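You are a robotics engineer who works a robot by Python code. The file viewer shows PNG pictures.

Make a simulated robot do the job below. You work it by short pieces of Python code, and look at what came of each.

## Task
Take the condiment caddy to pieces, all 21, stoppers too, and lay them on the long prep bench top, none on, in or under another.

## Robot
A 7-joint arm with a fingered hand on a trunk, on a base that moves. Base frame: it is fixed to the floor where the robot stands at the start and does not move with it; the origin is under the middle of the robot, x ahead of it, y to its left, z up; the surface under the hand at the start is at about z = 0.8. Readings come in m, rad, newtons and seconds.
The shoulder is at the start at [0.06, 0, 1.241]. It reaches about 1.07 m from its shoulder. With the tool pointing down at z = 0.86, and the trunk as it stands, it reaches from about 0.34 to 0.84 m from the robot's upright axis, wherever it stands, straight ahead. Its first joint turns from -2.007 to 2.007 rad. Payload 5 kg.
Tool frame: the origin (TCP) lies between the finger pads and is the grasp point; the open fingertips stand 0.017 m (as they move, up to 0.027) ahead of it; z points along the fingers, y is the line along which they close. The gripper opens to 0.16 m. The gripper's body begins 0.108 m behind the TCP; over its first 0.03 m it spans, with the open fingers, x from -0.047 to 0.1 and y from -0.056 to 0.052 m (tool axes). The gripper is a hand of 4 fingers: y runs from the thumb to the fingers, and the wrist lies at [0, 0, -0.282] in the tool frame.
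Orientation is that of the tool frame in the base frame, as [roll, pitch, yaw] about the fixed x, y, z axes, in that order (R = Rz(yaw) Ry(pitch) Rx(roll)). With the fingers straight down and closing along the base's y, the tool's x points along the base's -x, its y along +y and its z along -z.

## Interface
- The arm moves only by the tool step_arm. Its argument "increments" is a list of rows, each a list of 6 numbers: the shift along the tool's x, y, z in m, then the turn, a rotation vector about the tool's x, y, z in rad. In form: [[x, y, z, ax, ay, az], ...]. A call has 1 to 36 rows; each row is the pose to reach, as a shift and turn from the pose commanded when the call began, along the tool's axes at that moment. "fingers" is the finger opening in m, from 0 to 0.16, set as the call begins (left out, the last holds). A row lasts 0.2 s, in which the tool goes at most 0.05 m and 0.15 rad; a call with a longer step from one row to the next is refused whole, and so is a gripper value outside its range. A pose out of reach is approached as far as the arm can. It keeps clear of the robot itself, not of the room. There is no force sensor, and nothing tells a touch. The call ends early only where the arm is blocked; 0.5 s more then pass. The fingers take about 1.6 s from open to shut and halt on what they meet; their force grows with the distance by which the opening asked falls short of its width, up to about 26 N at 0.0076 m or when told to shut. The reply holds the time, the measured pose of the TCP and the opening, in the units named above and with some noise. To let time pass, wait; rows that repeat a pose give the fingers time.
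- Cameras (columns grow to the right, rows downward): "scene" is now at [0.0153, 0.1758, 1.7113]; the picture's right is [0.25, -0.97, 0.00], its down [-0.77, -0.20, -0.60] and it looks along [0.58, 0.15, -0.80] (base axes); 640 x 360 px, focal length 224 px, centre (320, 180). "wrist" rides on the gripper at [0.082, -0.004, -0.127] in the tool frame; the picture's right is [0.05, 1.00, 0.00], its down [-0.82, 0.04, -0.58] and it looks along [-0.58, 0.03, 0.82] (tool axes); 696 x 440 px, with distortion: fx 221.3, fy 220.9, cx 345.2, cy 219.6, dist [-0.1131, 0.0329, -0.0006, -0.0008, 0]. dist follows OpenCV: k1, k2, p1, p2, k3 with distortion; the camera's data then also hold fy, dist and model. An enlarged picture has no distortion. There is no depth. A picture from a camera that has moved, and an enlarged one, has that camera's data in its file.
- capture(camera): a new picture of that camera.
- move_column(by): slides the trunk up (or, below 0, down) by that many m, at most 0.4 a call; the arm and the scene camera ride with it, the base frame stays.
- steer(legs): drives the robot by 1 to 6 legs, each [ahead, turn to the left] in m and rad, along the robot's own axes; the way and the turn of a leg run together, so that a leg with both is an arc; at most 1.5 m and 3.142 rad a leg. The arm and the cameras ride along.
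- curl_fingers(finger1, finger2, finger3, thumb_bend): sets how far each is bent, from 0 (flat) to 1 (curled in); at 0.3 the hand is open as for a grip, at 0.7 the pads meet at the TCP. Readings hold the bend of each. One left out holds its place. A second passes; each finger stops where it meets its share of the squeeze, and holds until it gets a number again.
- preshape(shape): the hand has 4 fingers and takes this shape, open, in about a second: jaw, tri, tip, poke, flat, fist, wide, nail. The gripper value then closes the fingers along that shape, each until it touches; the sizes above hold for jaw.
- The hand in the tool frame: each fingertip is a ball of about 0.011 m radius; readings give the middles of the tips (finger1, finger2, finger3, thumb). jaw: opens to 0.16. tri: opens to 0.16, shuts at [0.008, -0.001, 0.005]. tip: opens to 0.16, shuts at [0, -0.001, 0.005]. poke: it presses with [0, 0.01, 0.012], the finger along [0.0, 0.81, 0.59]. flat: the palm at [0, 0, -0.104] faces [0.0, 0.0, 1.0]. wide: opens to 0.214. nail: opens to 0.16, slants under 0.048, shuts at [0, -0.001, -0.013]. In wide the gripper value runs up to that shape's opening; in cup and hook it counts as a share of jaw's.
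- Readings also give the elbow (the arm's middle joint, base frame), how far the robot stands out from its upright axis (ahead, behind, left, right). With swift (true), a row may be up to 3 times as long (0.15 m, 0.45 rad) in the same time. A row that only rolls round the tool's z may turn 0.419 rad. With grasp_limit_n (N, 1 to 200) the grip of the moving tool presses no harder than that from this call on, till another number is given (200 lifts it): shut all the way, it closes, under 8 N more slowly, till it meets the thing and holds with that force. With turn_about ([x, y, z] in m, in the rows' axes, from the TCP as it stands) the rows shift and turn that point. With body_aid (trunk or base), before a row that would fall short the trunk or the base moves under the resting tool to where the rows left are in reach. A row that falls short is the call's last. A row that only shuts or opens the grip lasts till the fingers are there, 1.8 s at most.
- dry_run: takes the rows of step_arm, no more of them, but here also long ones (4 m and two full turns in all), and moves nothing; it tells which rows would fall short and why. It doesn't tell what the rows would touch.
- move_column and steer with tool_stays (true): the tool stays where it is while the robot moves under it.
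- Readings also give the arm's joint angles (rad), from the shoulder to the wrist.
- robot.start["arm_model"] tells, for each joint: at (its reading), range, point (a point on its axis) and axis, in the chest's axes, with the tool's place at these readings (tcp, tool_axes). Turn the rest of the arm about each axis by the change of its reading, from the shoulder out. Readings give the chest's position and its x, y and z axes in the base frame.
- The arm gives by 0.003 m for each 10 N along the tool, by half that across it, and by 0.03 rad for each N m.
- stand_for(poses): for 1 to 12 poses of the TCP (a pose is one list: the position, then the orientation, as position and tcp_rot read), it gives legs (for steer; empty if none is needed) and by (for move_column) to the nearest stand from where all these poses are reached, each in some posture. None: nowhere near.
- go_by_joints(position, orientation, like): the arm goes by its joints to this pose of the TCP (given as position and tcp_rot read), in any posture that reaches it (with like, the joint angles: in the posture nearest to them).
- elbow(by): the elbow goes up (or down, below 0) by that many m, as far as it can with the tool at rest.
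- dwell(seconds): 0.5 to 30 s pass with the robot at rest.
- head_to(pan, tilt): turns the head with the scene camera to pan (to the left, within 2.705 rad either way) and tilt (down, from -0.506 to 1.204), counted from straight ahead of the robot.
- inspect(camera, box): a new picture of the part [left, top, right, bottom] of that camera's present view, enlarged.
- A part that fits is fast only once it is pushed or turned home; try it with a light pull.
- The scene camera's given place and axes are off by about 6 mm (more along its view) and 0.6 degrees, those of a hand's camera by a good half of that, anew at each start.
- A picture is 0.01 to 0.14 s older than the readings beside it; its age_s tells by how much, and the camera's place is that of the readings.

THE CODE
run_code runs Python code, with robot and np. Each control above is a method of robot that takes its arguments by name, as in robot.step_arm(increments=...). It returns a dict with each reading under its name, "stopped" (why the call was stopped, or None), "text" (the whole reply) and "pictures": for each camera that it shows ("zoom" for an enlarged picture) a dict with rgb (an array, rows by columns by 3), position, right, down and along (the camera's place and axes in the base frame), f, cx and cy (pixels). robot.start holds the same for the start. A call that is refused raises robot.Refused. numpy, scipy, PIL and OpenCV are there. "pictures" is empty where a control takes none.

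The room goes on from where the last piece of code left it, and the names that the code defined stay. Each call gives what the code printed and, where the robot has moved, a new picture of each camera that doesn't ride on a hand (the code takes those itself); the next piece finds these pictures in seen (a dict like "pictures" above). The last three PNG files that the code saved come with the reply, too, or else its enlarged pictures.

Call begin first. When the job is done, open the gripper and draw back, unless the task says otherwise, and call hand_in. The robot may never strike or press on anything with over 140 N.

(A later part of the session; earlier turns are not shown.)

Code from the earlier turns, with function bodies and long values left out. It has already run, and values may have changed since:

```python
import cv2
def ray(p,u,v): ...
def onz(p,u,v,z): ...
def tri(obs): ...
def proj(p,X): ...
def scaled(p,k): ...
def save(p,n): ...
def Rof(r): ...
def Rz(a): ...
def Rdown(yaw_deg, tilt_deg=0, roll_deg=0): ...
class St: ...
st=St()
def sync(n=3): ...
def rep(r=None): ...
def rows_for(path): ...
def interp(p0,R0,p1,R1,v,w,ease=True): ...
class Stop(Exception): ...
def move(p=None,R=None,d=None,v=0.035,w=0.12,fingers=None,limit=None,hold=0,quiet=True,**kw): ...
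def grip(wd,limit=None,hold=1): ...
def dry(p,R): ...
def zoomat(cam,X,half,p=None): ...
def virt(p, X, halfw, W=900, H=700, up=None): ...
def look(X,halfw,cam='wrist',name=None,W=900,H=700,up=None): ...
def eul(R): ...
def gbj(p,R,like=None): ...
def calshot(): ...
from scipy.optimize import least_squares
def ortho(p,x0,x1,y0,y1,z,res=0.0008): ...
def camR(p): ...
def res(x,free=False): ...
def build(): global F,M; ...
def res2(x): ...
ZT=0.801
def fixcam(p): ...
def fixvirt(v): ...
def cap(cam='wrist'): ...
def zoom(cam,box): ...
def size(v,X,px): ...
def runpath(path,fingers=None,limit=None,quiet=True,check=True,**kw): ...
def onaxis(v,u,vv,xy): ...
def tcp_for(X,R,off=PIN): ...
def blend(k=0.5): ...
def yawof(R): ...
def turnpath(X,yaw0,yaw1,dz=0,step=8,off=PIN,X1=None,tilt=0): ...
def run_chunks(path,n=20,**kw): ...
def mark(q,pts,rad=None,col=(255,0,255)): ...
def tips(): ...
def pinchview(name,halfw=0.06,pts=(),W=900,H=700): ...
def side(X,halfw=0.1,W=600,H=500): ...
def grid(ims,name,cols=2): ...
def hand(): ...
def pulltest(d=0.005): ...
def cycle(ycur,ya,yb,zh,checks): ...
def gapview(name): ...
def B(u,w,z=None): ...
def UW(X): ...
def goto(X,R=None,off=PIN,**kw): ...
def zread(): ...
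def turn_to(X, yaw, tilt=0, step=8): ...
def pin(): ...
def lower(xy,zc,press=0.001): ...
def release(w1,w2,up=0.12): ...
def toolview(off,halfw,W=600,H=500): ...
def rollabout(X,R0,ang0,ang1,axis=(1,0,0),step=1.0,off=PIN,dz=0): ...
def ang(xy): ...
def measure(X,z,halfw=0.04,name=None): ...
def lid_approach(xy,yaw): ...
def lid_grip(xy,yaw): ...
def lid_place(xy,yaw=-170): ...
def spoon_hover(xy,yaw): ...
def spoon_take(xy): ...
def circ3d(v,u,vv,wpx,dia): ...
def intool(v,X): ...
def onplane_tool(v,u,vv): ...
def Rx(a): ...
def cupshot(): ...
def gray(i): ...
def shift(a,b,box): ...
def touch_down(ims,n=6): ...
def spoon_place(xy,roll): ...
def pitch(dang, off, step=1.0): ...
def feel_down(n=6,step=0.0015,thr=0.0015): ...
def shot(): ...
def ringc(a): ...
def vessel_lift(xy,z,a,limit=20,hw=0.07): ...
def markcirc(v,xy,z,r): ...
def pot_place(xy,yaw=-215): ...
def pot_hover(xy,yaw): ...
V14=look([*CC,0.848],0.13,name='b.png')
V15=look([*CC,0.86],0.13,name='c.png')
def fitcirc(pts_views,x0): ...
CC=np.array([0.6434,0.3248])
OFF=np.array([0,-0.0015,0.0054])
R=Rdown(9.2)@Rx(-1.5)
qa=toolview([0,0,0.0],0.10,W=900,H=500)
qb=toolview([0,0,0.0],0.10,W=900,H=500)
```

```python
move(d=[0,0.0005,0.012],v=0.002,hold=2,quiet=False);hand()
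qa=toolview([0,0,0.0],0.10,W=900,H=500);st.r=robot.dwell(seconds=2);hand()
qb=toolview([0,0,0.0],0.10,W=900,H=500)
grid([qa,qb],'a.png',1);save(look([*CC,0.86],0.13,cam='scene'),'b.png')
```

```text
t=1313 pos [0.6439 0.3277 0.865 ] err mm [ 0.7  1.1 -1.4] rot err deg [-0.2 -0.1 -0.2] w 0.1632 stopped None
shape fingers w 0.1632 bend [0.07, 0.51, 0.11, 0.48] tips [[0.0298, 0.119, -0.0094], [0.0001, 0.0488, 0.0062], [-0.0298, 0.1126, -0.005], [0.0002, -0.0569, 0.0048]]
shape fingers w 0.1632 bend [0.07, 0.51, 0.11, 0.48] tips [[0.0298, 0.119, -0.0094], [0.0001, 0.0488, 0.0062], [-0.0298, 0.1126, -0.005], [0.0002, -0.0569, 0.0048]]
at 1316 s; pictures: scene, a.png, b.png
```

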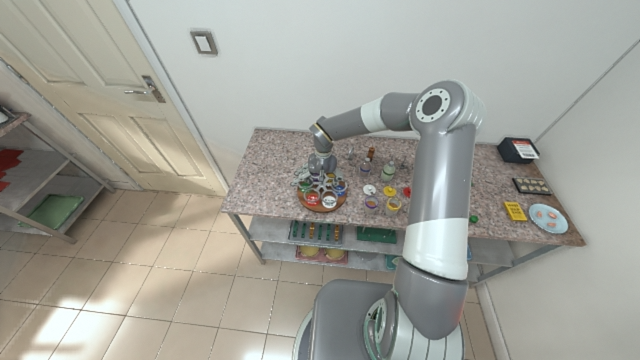

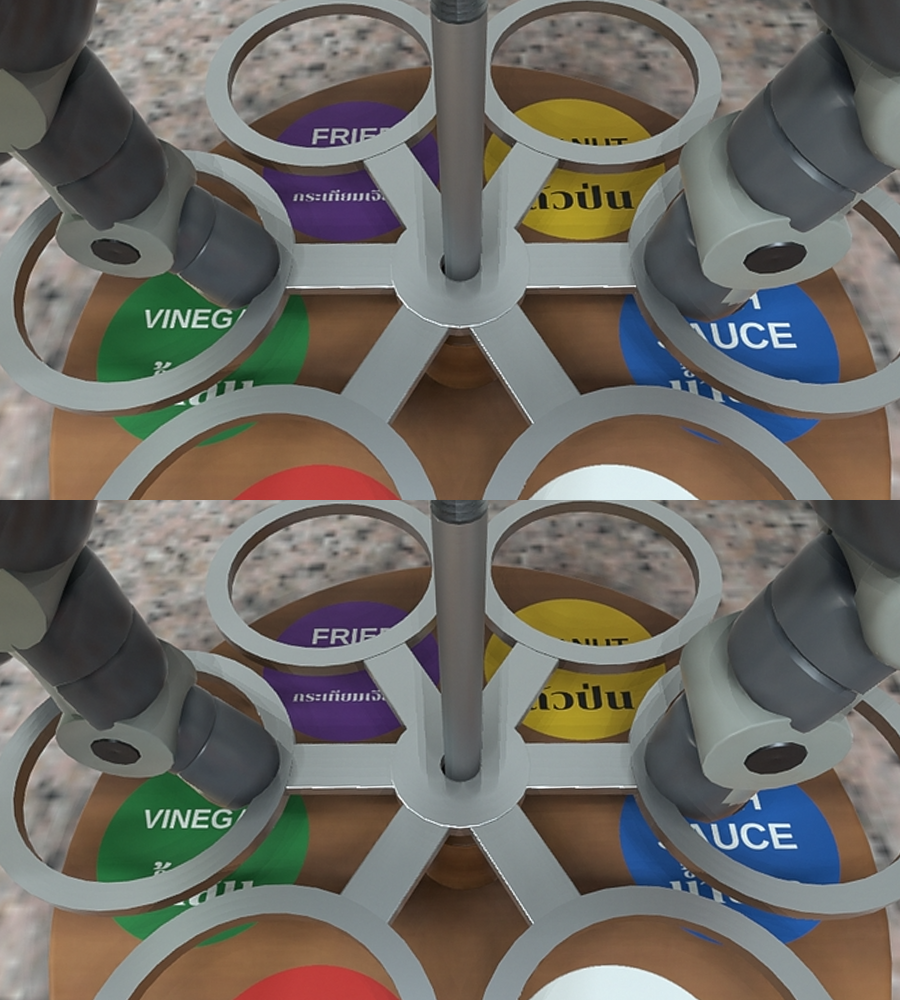

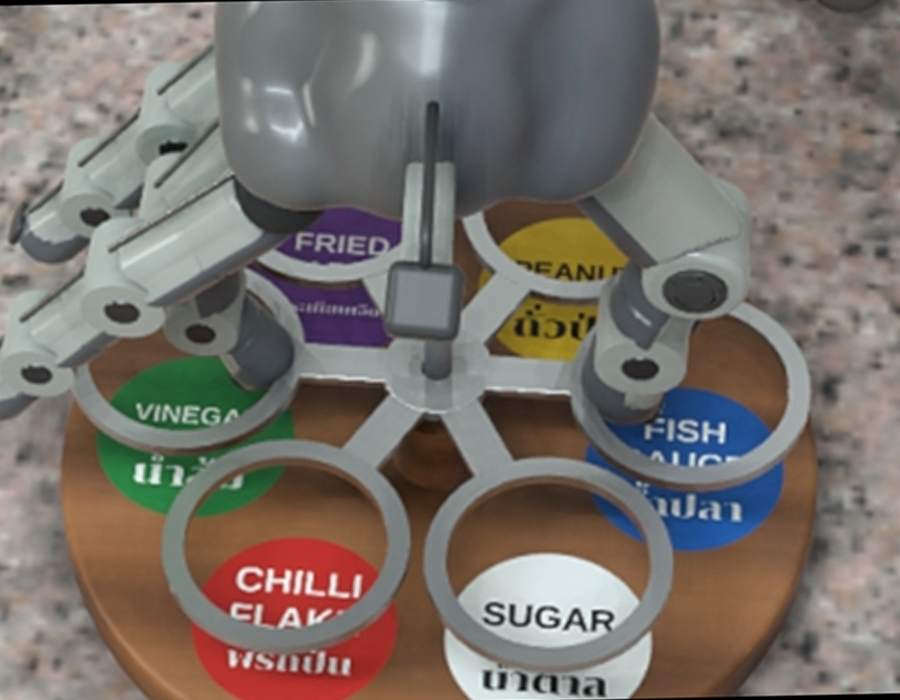

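```python
qs=[]
move(d=[0,-0.0005,0.001])
for dz in (0.035,0.035,0.04):
    move(d=[0,0,dz],v=0.004,hold=1,quiet=False);hand();qs.append(toolview([0,0,0.0],0.10,W=900,H=400))
    if st.p[2]-st.r['position'][2]>0.0035:break
grid(qs,'a.png',1);save(look([*CC,0.90],0.15,cam='scene'),'b.png')
```

```text
t=1319 pos [0.6434 0.3266 0.9019] err mm [ 0.2  0.5 -0.5] rot err deg [-0.2 -0.1 -0.2] w 0.1629 stopped None
shape fingers w 0.1629 bend [0.07, 0.51, 0.11, 0.48] tips [[0.0298, 0.119, -0.0094], [0.0001, 0.0488, 0.0062], [-0.0298, 0.1126, -0.005], [0.0003, -0.0561, 0.0044]]
t=1322 pos [0.6442 0.3264 0.9367] err mm [ 1.   0.3 -0.7] rot err deg [-0.2 -0.1 -0.2] w 0.1593 stopped None
shape fingers w 0.1593 bend [0.0, 0.61, 0.06, 0.54] tips [[0.0303, 0.1267, -0.0173], [-0.0002, 0.0289, 0.0033], [-0.03, 0.1187, -0.0086], [0.0003, -0.0436, 0.0042]]
t=1325 pos [0.6431 0.3274 0.9757] err mm [-0.1  1.3 -1.7] rot err deg [0.4 0.  0. ] w 0.1593 stopped None
shape fingers w 0.1593 bend [0.0, 0.61, 0.0, 0.54] tips [[0.0293, 0.1264, -0.0171], [-0.0002, 0.0289, 0.0033], [-0.0298, 0.1283, -0.0178], [0.0003, -0.0436, 0.0042]]
at 1326 s; pictures: scene, a.png, b.png
```

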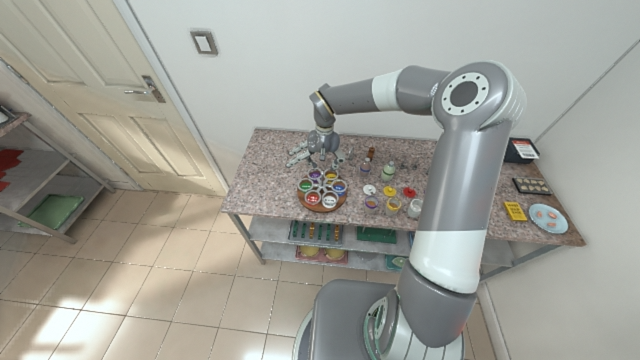

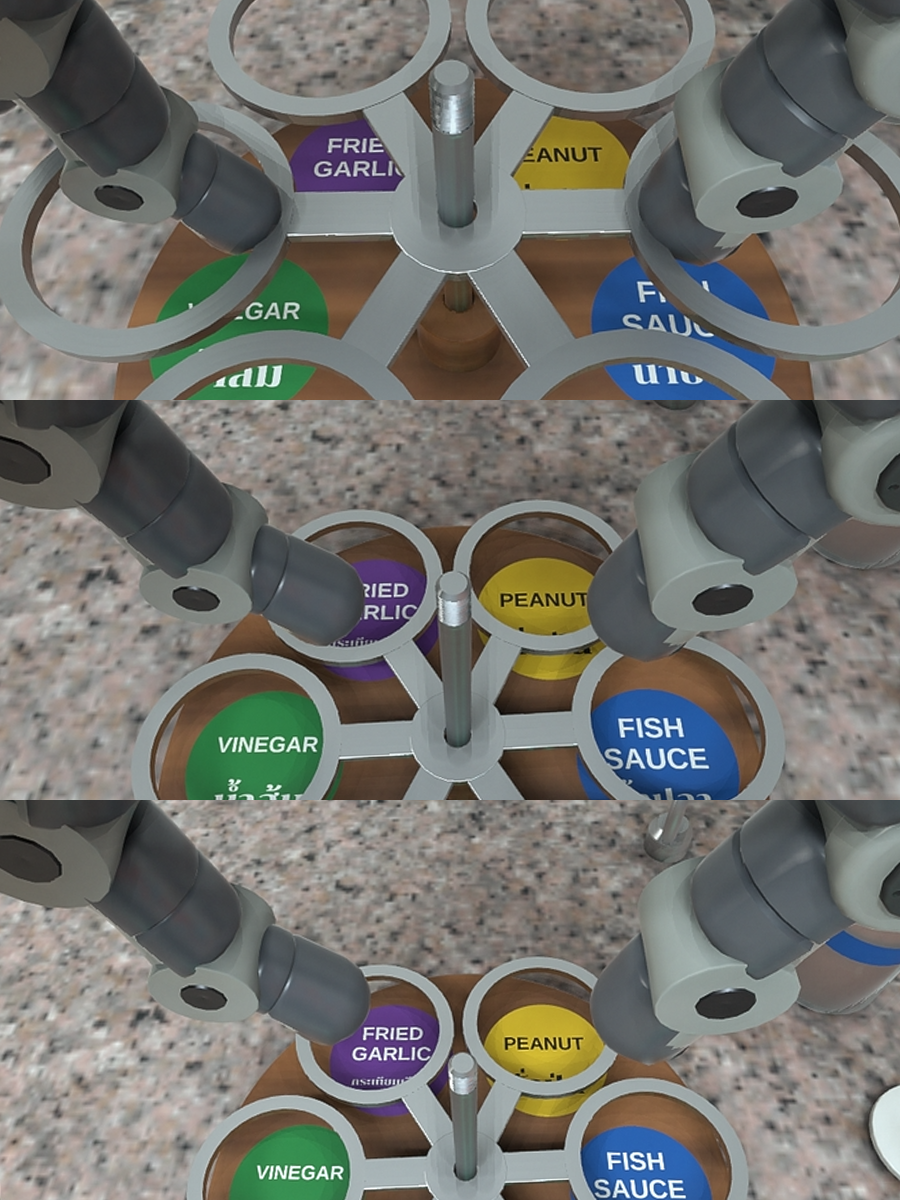

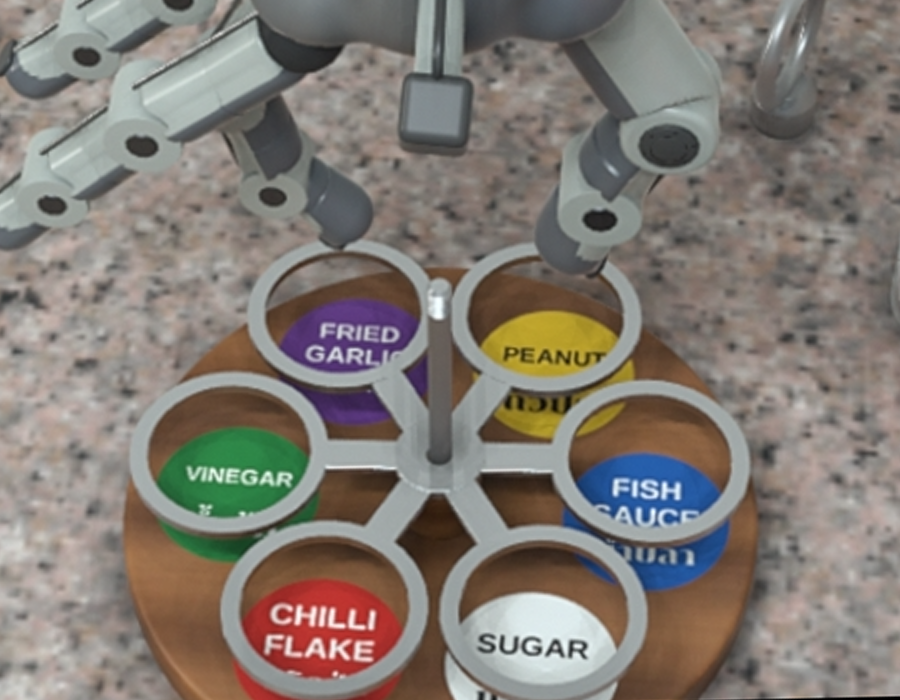

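```python
grip(0.108,limit=200,hold=4)
goto([*CC,0.90],R,off=OFF,v=0.02);blend(0.6)
v=look([*CC,0.85],0.12,W=900,H=600,up=np.array([1.,0.17,0]))
m=v
for a in (99.2,-80.8,39.2,-20.8): m=markcirc(m,ringc(a),0.851,0.0345)
save(m,'a.png')
goto([*CC,0.86],R,off=OFF,v=0.01);blend(0.4)
save(toolview([0,0,0.0],0.10,W=900,H=500),'b.png')
```

```text
at 1332 s; pictures: scene, a.png, b.png
```

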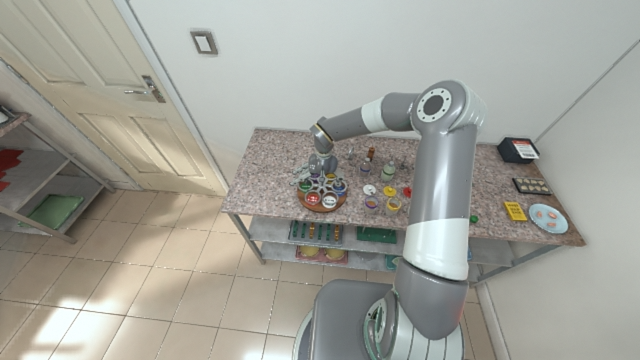

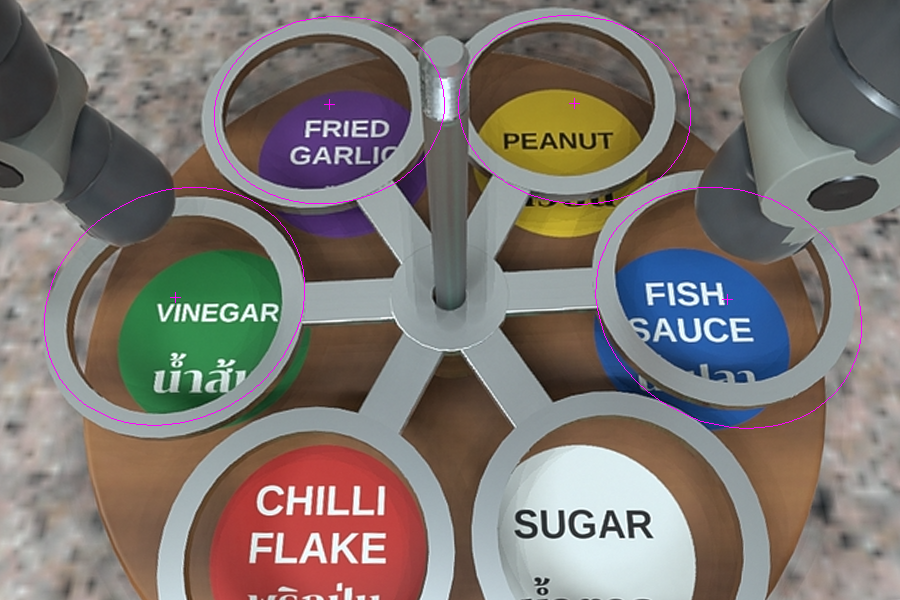

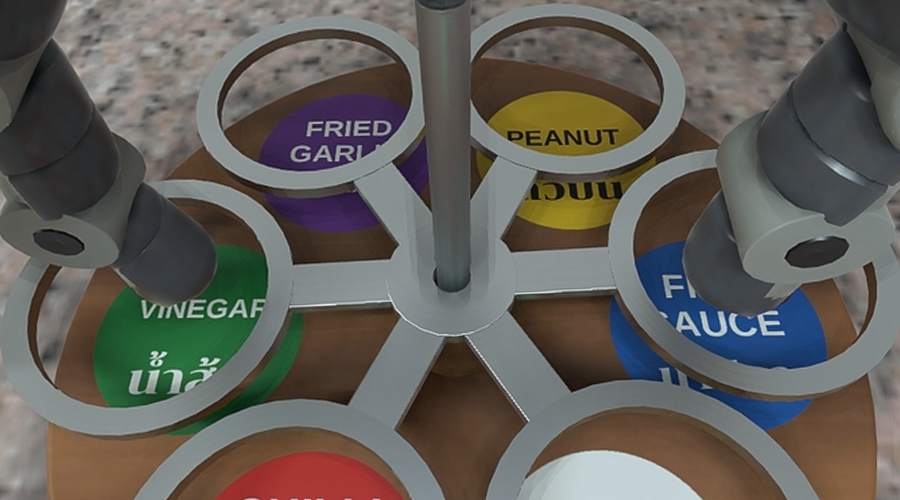

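```python
g=onz(v,303,303,0.8485);b=onz(v,594,286,0.8485);print(g,b,np.degrees(np.arctan2(*(g-b)[1::-1])),(g+b)/2)
yw=np.degrees(np.arctan2(*(g-b)[1::-1]))-90;st.yaw=yw
R=Rdown(yw)@Rx(-1.2)
goto([*CC,0.86],R,off=OFF,v=0.004);blend(0.3)
goto([*CC,0.8405],R,off=OFF,v=0.003);st.r=robot.dwell(seconds=0.5);rep()
qa=toolview([0,0,0.0],0.10,W=900,H=500)
grip(0.0,limit=16,hold=5);hand();st.r=robot.curl_fingers(finger1=0,finger3=0);hand();rep()
qb=toolview([0,0,0.0],0.10,W=900,H=500)
grid([qa,qb],'a.png',1);save(look([*CC,0.86],0.13,cam='scene'),'b.png')
```

```text
[0.6367 0.3638 0.8485] [0.6544 0.2872 0.8485] 102.9839540560301 [0.6456 0.3255 0.8485]
t=1336 pos [0.6415 0.3253 0.8468] err mm [-1.6 -0.9  0.9] rot err deg [0.2 0.  0.2] w 0.1057 stopped None
shape tip w 0.0645 bend [0.13, 0.58, 0.11, 0.51] tips [[0.0299, 0.1119, -0.0063], [0.0002, 0.0347, 0.005], [-0.0302, 0.1143, -0.0057], [-0.0002, -0.0504, 0.0047]]
shape fingers w 0.1667 bend [0.0, 0.59, 0.02, 0.51] tips [[0.03, 0.1268, -0.0164], [-0.0011, 0.0336, 0.0052], [-0.0299, 0.1238, -0.0158], [-0.0002, -0.0504, 0.0047]]
t=1340 pos [0.6433 0.325  0.8451] err mm [ 0.2 -1.2 -0.8] rot err deg [0.2 0.2 0.2] w 0.1667 stopped None
at 1340 s; pictures: scene, a.png, b.png
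```

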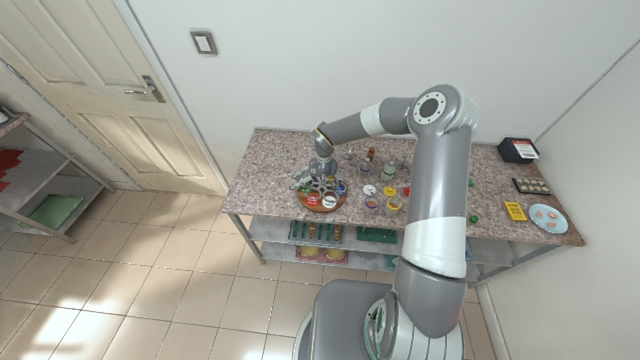

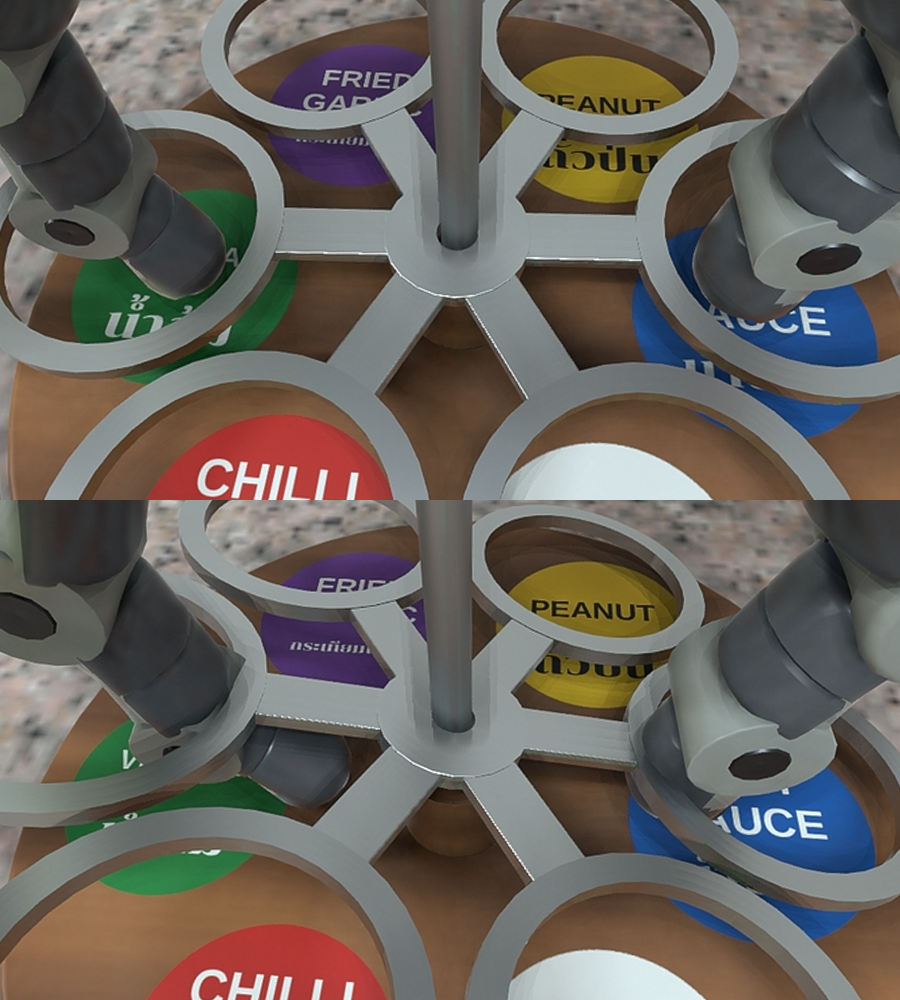

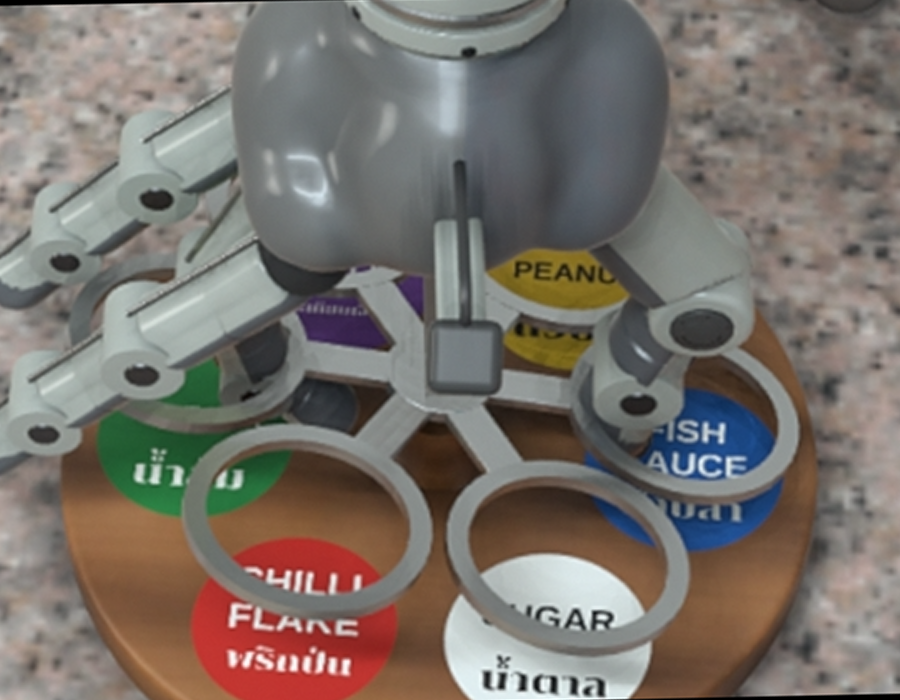

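```python
qs=[]
for wd in (0.069,0.075,0.081,0.087,0.093,0.102):
    grip(wd,hold=3);print(wd,end=' ');hand()
    if wd in (0.075,0.087,0.102):qs.append(toolview([0,0,0.0],0.10,W=900,H=400))
grid(qs,'a.png',1)
```

```text
0.069 shape tip w 0.0696 bend [0.0, 0.57, 0.01, 0.49] tips [[0.0306, 0.1259, -0.0166], [0.0001, 0.0375, 0.0053], [-0.0307, 0.1255, -0.0148], [-0.0004, -0.0545, 0.0033]]
0.075 shape tip w 0.071 bend [0.0, 0.56, 0.01, 0.5] tips [[0.0299, 0.1251, -0.0151], [-0.0001, 0.0402, 0.0044], [-0.0307, 0.1255, -0.0148], [-0.0004, -0.0545, 0.0033]]
0.081 shape tip w 0.0813 bend [0.02, 0.5, 0.01, 0.5] tips [[0.0299, 0.1251, -0.0151], [0.0005, 0.0509, 0.0065], [-0.0307, 0.1255, -0.0148], [0.0004, -0.0532, 0.0035]]
0.087 shape tip w 0.0862 bend [0.02, 0.48, 0.01, 0.49] tips [[0.0299, 0.1251, -0.0151], [0.001, 0.0532, 0.006], [-0.0307, 0.1255, -0.0148], [-0.0004, -0.0558, 0.0047]]
0.093 shape tip w 0.0932 bend [0.02, 0.47, 0.01, 0.47] tips [[0.0299, 0.1251, -0.0151], [0.0, 0.057, 0.0057], [-0.0307, 0.1255, -0.0148], [0.0003, -0.0584, 0.0037]]
0.102 shape tip w 0.0994 bend [0.02, 0.45, 0.01, 0.46] tips [[0.0299, 0.1251, -0.0151], [0.0011, 0.0619, 0.0069], [-0.0307, 0.1255, -0.0148], [0.0, -0.0632, 0.0044]]
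at 1349 s; pictures: scene, a.png
```

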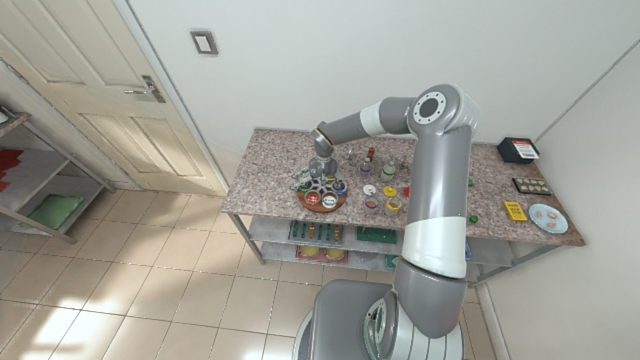

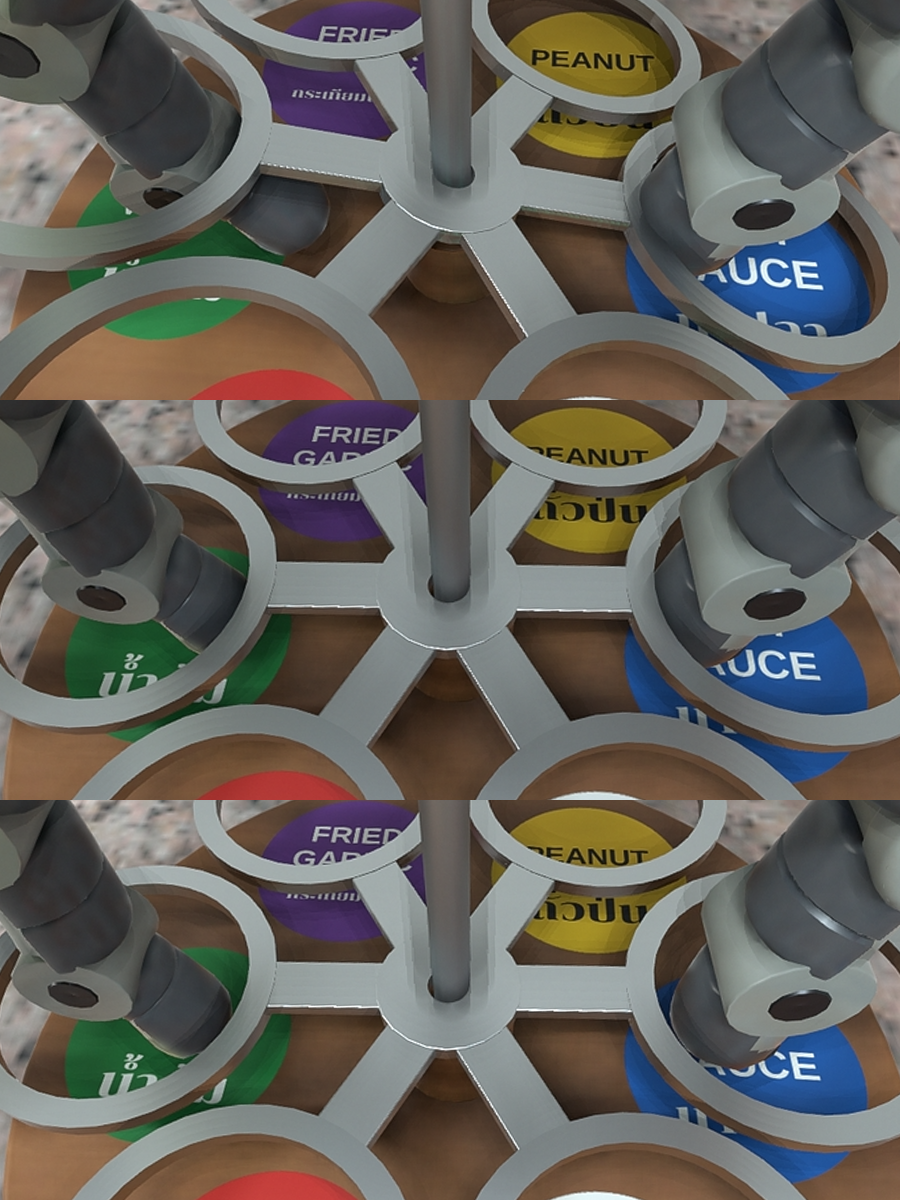

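```python
R=Rdown(yw)@Rx(-2.2)
goto([*CC,0.8442],R,off=OFF,v=0.002);st.r=robot.dwell(seconds=0.5);rep()
qs=[]
grip(0.085,limit=16,hold=3);hand()
grip(0.079,hold=4);hand();rep();qs.append(toolview([0,0,0.0],0.10,W=900,H=400))
move(d=[0,0,0.012],v=0.002,hold=2,quiet=False);hand();qs.append(toolview([0,0,0.0],0.10,W=900,H=400))
robot.dwell(seconds=6);qs.append(toolview([0,0,0.0],0.10,W=900,H=400));hand()
grid(qs,'a.png',1);save(look([*CC,0.86],0.13,cam='scene'),'b.png')
```

```text
t=1350 pos [0.6437 0.3254 0.8508] err mm [ 0.6 -0.7  1.1] rot err deg [-0.1  0.   0.1] w 0.0994 stopped None
shape tip w 0.0843 bend [0.15, 0.49, 0.15, 0.48] tips [[0.0294, 0.1088, -0.0026], [0.0004, 0.0523, 0.0077], [-0.0301, 0.1087, -0.0036], [0.0002, -0.0561, 0.004]]
shape tip w 0.0816 bend [0.22, 0.5, 0.22, 0.49] tips [[0.0309, 0.1009, 0.0017], [-0.0005, 0.0502, 0.0058], [-0.0301, 0.1012, 0.0022], [0.0002, -0.0548, 0.0036]]
t=1353 pos [0.6433 0.3264 0.8494] err mm [ 0.2  0.3 -0.3] rot err deg [-0.1  0.   0.2] w 0.0816 stopped None
t=1356 pos [0.6438 0.3267 0.8598] err mm [ 0.7  0.6 -1.9] rot err deg [-0.1  0.1  0.1] w 0.0818 stopped None
shape tip w 0.0818 bend [0.23, 0.51, 0.22, 0.48] tips [[0.0306, 0.0984, 0.0029], [0.0004, 0.0489, 0.0073], [-0.0305, 0.0999, 0.0018], [-0.0003, -0.056, 0.0048]]
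shape tip w 0.0817 bend [0.23, 0.51, 0.22, 0.48] tips [[0.0306, 0.0984, 0.0029], [0.0004, 0.0489, 0.0073], [-0.0305, 0.0999, 0.0018], [-0.0003, -0.056, 0.0048]]
at 1363 s; pictures: scene, a.png, b.png
```

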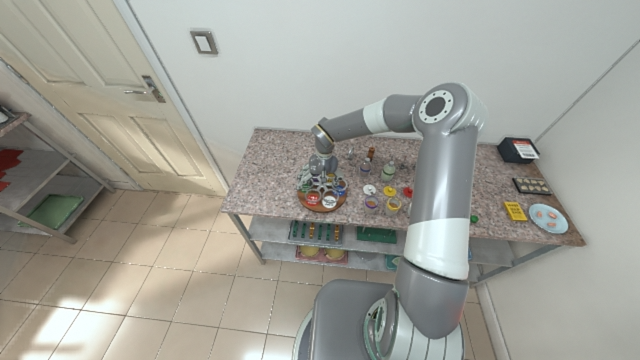

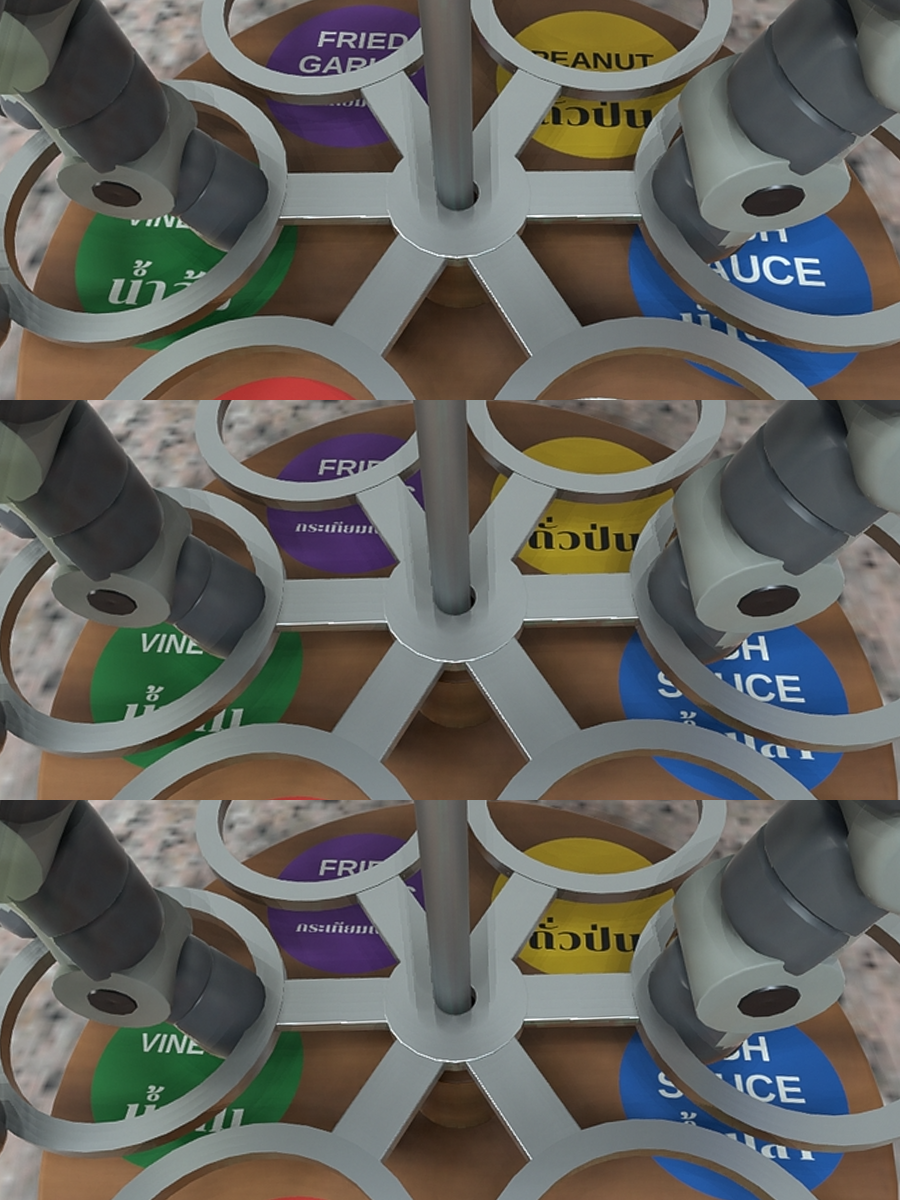

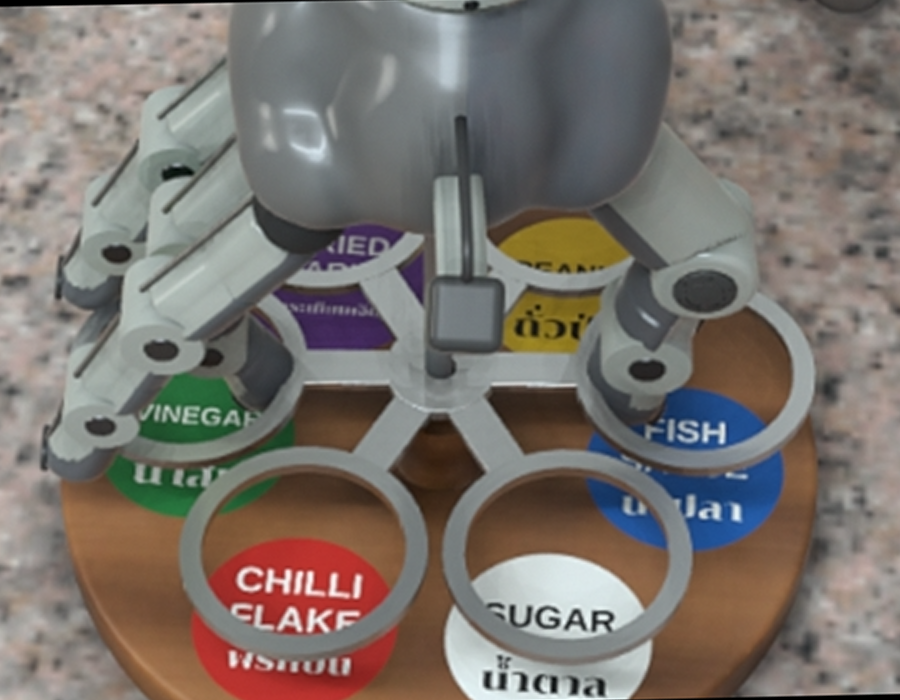

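```python
pc=cap();Rm=Rof(st.r)
u0,v0=proj(pc,np.array(st.r['position'])+Rm@[0,0,0.003])
RB=[u0-100,v0-40,u0+100,v0+40]
def rackshot(): return zoom('wrist',RB)['rgb']
r0=rackshot();rs=[r0]
def edge(i):
    g=gray(i);return np.hypot(cv2.Sobel(g,cv2.CV_32F,1,0),cv2.Sobel(g,cv2.CV_32F,0,1))
for k in range(7):
    move(d=[0,0,0.015],v=0.003,hold=1);rs.append(rackshot())
    print(round(pin()[2],3),'err',np.round((np.array(st.r['position'])-st.p)*1000,1),'w',st.r['gripper_width'],st.r['bend'])
    if abs(st.r['gripper_width']-0.0817)>0.0022 or st.p[2]-st.r['position'][2]>0.0045:print('changed');break
    if k==3:break
grid([cv2.resize(i,(696,441))[90:350] for i in rs],'a.png',2)
```

```text
0.872 err [-0.2  1.3 -0.7] w 0.0817 [0.23, 0.51, 0.22, 0.48]
0.887 err [1. 1. 0.] w 0.0819 [0.23, 0.51, 0.22, 0.48]
0.902 err [1.1 2.9 0.9] w 0.0818 [0.23, 0.51, 0.22, 0.49]
0.917 err [-0.6  0.8  0.3] w 0.0819 [0.24, 0.51, 0.24, 0.48]
at 1370 s; pictures: scene, a.png
```

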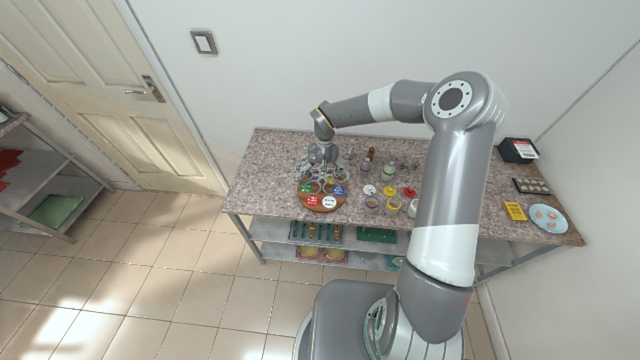

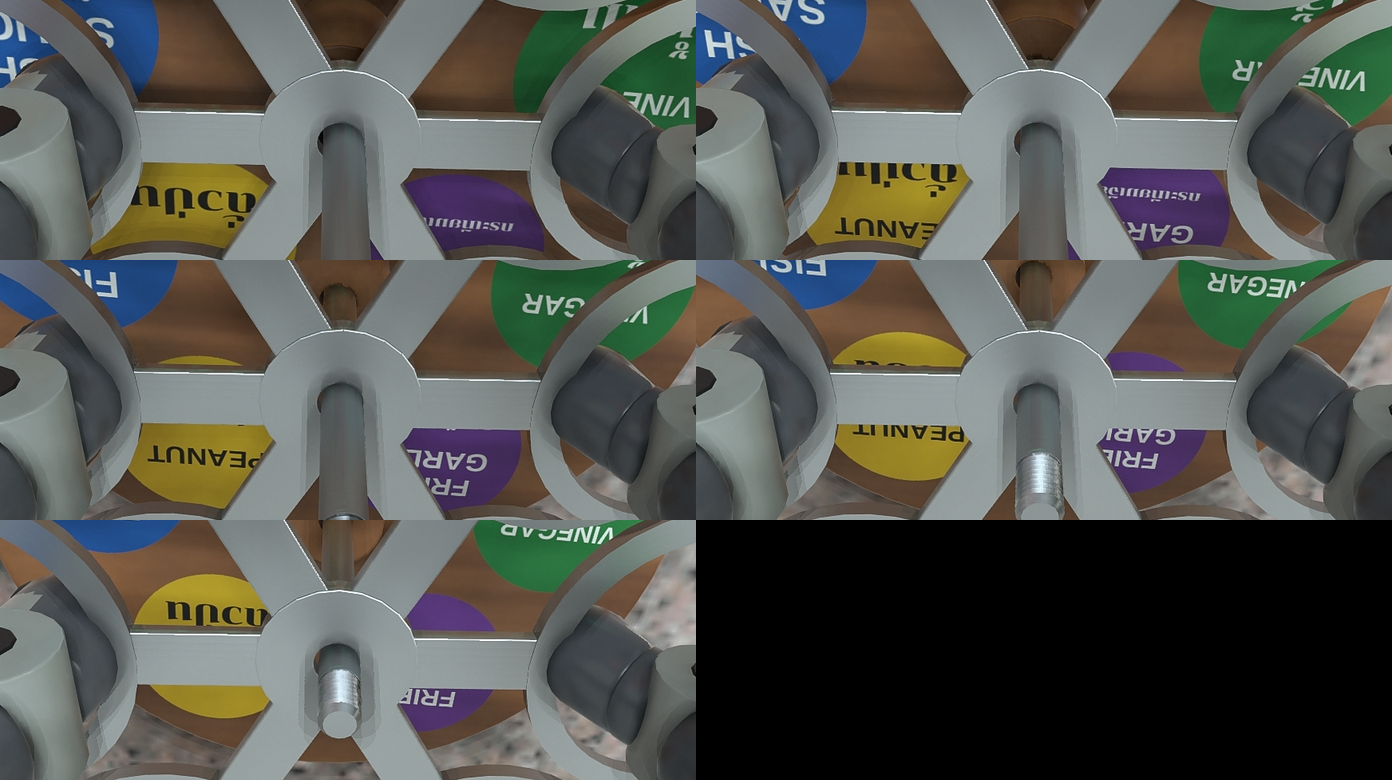

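```python
move(d=0.0005*st.R[:,1]+np.array([0,0,0.002]),v=0.001)
for dz in (0.014,0.014,0.022):
    move(d=[0,0,dz],v=0.003,hold=1);rs.append(rackshot())
    print(round(pin()[2],3),'err',np.round((np.array(st.r['position'])-st.p)*1000,1),'w',st.r['gripper_width'],st.r['bend'])
    if abs(st.r['gripper_width']-0.0817)>0.0022 or st.p[2]-st.r['position'][2]>0.0045:print('changed');break
grid([cv2.resize(i,(696,441))[90:350] for i in [rs[0]]+rs[-3:]],'a.png',2)
save(look([*CC,0.92],0.15,cam='scene'),'b.png')
S1=cap('scene');print([UW(onz(S1,*uv,ZT)) for uv in [(254,128),(221,211)]])
```

```text
0.933 err [-0.6 -0.5  0.9] w 0.0821 [0.24, 0.51, 0.25, 0.49]
0.947 err [ 1.6 -0.7 -0.8] w 0.082 [0.24, 0.51, 0.25, 0.48]
0.969 err [-0.9  0.2  1.3] w 0.082 [0.24, 0.51, 0.25, 0.48]
[array([-0.0018,  0.5317]), array([ 0.0062, -0.0065])]
at 1377 s; pictures: scene, a.png, b.png
```

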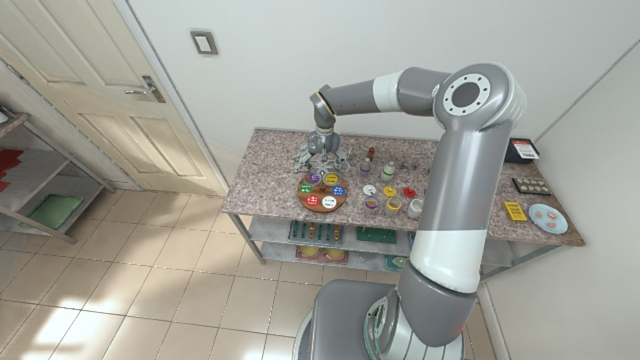

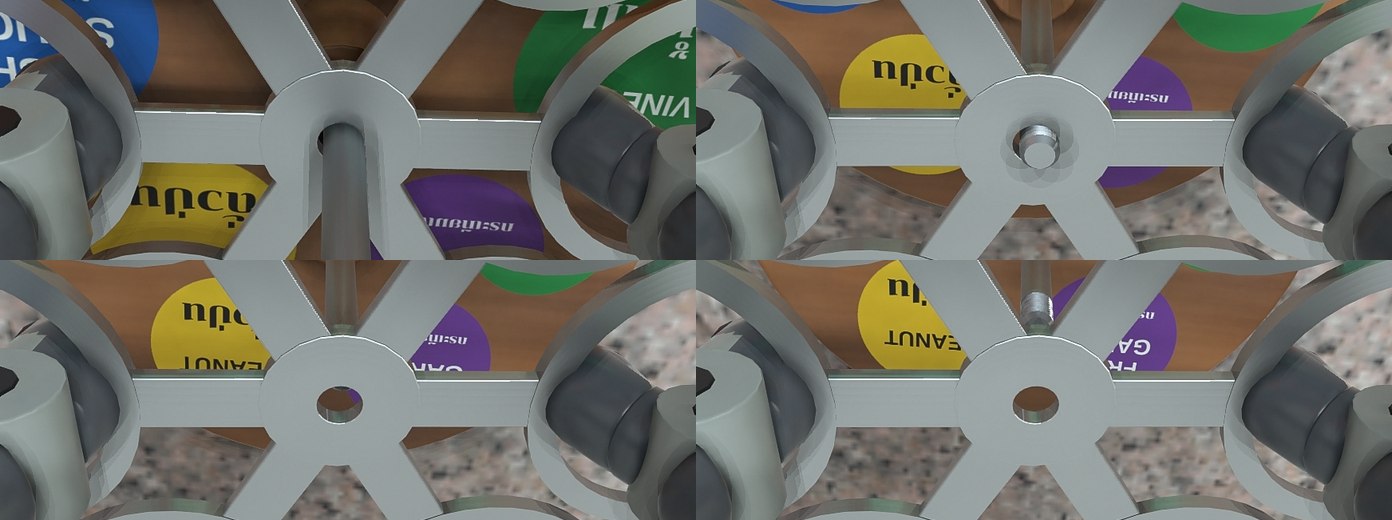

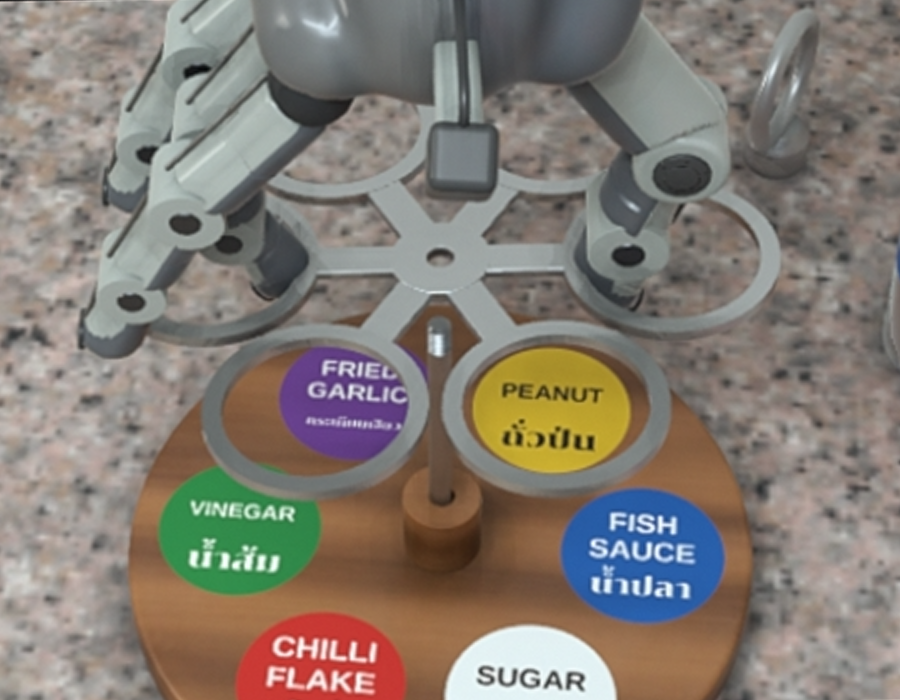

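```python
xy=B(0.17,0.165)
goto(B(0.29,0.155,0.968),off=OFF,v=0.012)
goto([*xy,0.86],off=OFF,v=0.012);hand();blend(0.5)
goto([*xy,0.822],off=OFF,v=0.006);blend(0.3);hand()
grid([cv2.resize(i,(696,441))[90:350] for i in [rs[-1],rackshot()]],'a.png',2)
save(look([*xy,0.82],0.2,cam='scene'),'b.png');print([np.round(t,4) for t in tips()])
```

```text
shape tip w 0.0819 bend [0.24, 0.51, 0.25, 0.48] tips [[0.0293, 0.099, 0.0033], [0.0007, 0.049, 0.0063], [-0.0295, 0.0974, 0.0032], [-0.0004, -0.0562, 0.0037]]
shape tip w 0.082 bend [0.24, 0.51, 0.25, 0.48] tips [[0.0293, 0.099, 0.0033], [0.0007, 0.049, 0.0063], [-0.0295, 0.0974, 0.0032], [-0.0004, -0.0562, 0.0037]]
[array([0.5684, 0.6758, 0.8275]), array([0.6075, 0.6337, 0.8225]), array([0.6261, 0.6875, 0.8274]), array([0.6323, 0.5314, 0.8212])]
at 1387 s; pictures: scene, a.png, b.png
```

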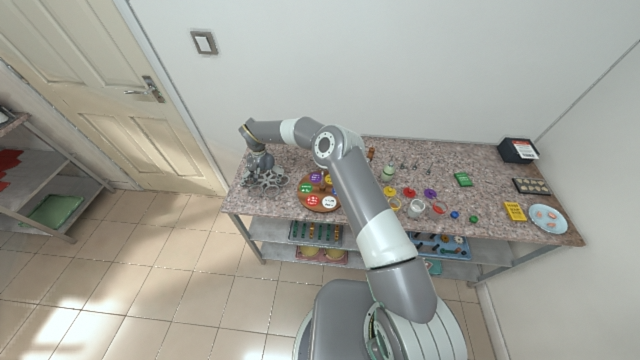

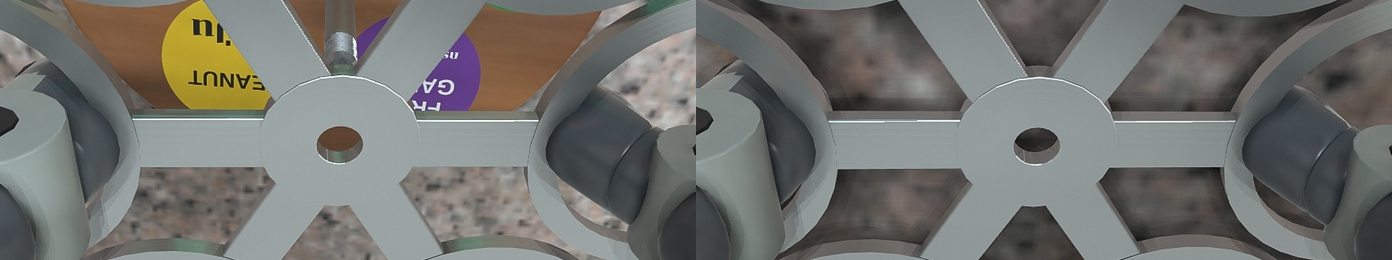

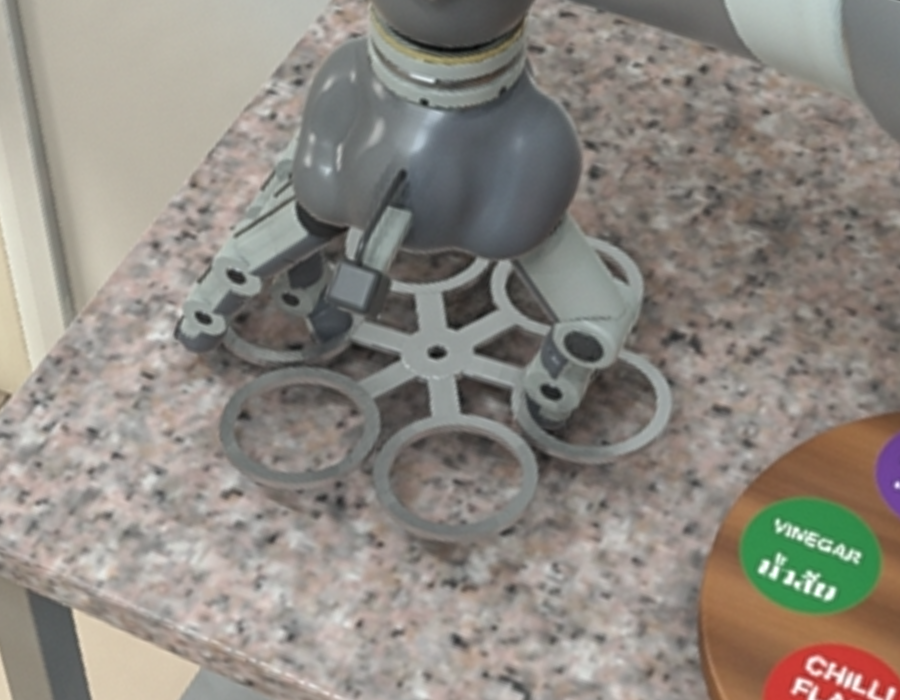

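```python
move(d=[0,0,-0.003],v=0.0015)
df=feel_down(5,thr=0.002)
move(d=[0,0,max(df,0.0)+0.0003]);print([np.round(t,4) for t in tips()])
sh=[]
for wd in (0.0845,0.088,0.092,0.108):
    grip(wd,limit=16,hold=4);hand();sh.append(rackshot())
grid([cv2.resize(i,(696,441))[90:350] for i in sh],'a.png',2)
move(d=[0,0,0.02],v=0.005);move(d=[0,0,0.13],v=0.03,hold=1)
save(look([*xy,0.805],0.19,up=np.array([1.,0.17,0])),'b.png')
```

```text
0.8178 diff 0.0 | 0.8163 diff 0.0007 | 0.8148 diff 0.001 | 0.8133 diff 0.0017 | 0.8118 diff 0.0029 | 
[array([0.5668, 0.6746, 0.819 ]), array([0.6061, 0.6326, 0.8146]), array([0.625 , 0.6852, 0.8184]), array([0.6306, 0.532 , 0.8139])]
shape tip w 0.0905 bend [0.24, 0.51, 0.26, 0.46] tips [[0.03, 0.0987, 0.0034], [0.0007, 0.049, 0.0063], [-0.0297, 0.096, 0.0037], [0.0, -0.0545, 0.0043]]
shape tip w 0.0942 bend [0.24, 0.51, 0.27, 0.44] tips [[0.03, 0.0987, 0.0034], [-0.0002, 0.0479, 0.0073], [-0.0306, 0.0952, 0.0048], [0.0, -0.0545, 0.0043]]
shape tip w 0.0952 bend [0.24, 0.51, 0.27, 0.44] tips [[0.03, 0.0987, 0.0034], [-0.0002, 0.0479, 0.0073], [-0.0297, 0.0954, 0.0042], [0.0, -0.0545, 0.0043]]
shape tip w 0.111 bend [0.03, 0.43, 0.01, 0.41] tips [[0.0302, 0.1229, -0.0135], [-0.0001, 0.0637, 0.0063], [-0.0304, 0.1257, -0.0151], [0.0006, -0.0697, 0.0036]]
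at 1402 s; pictures: scene, a.png, b.png
```

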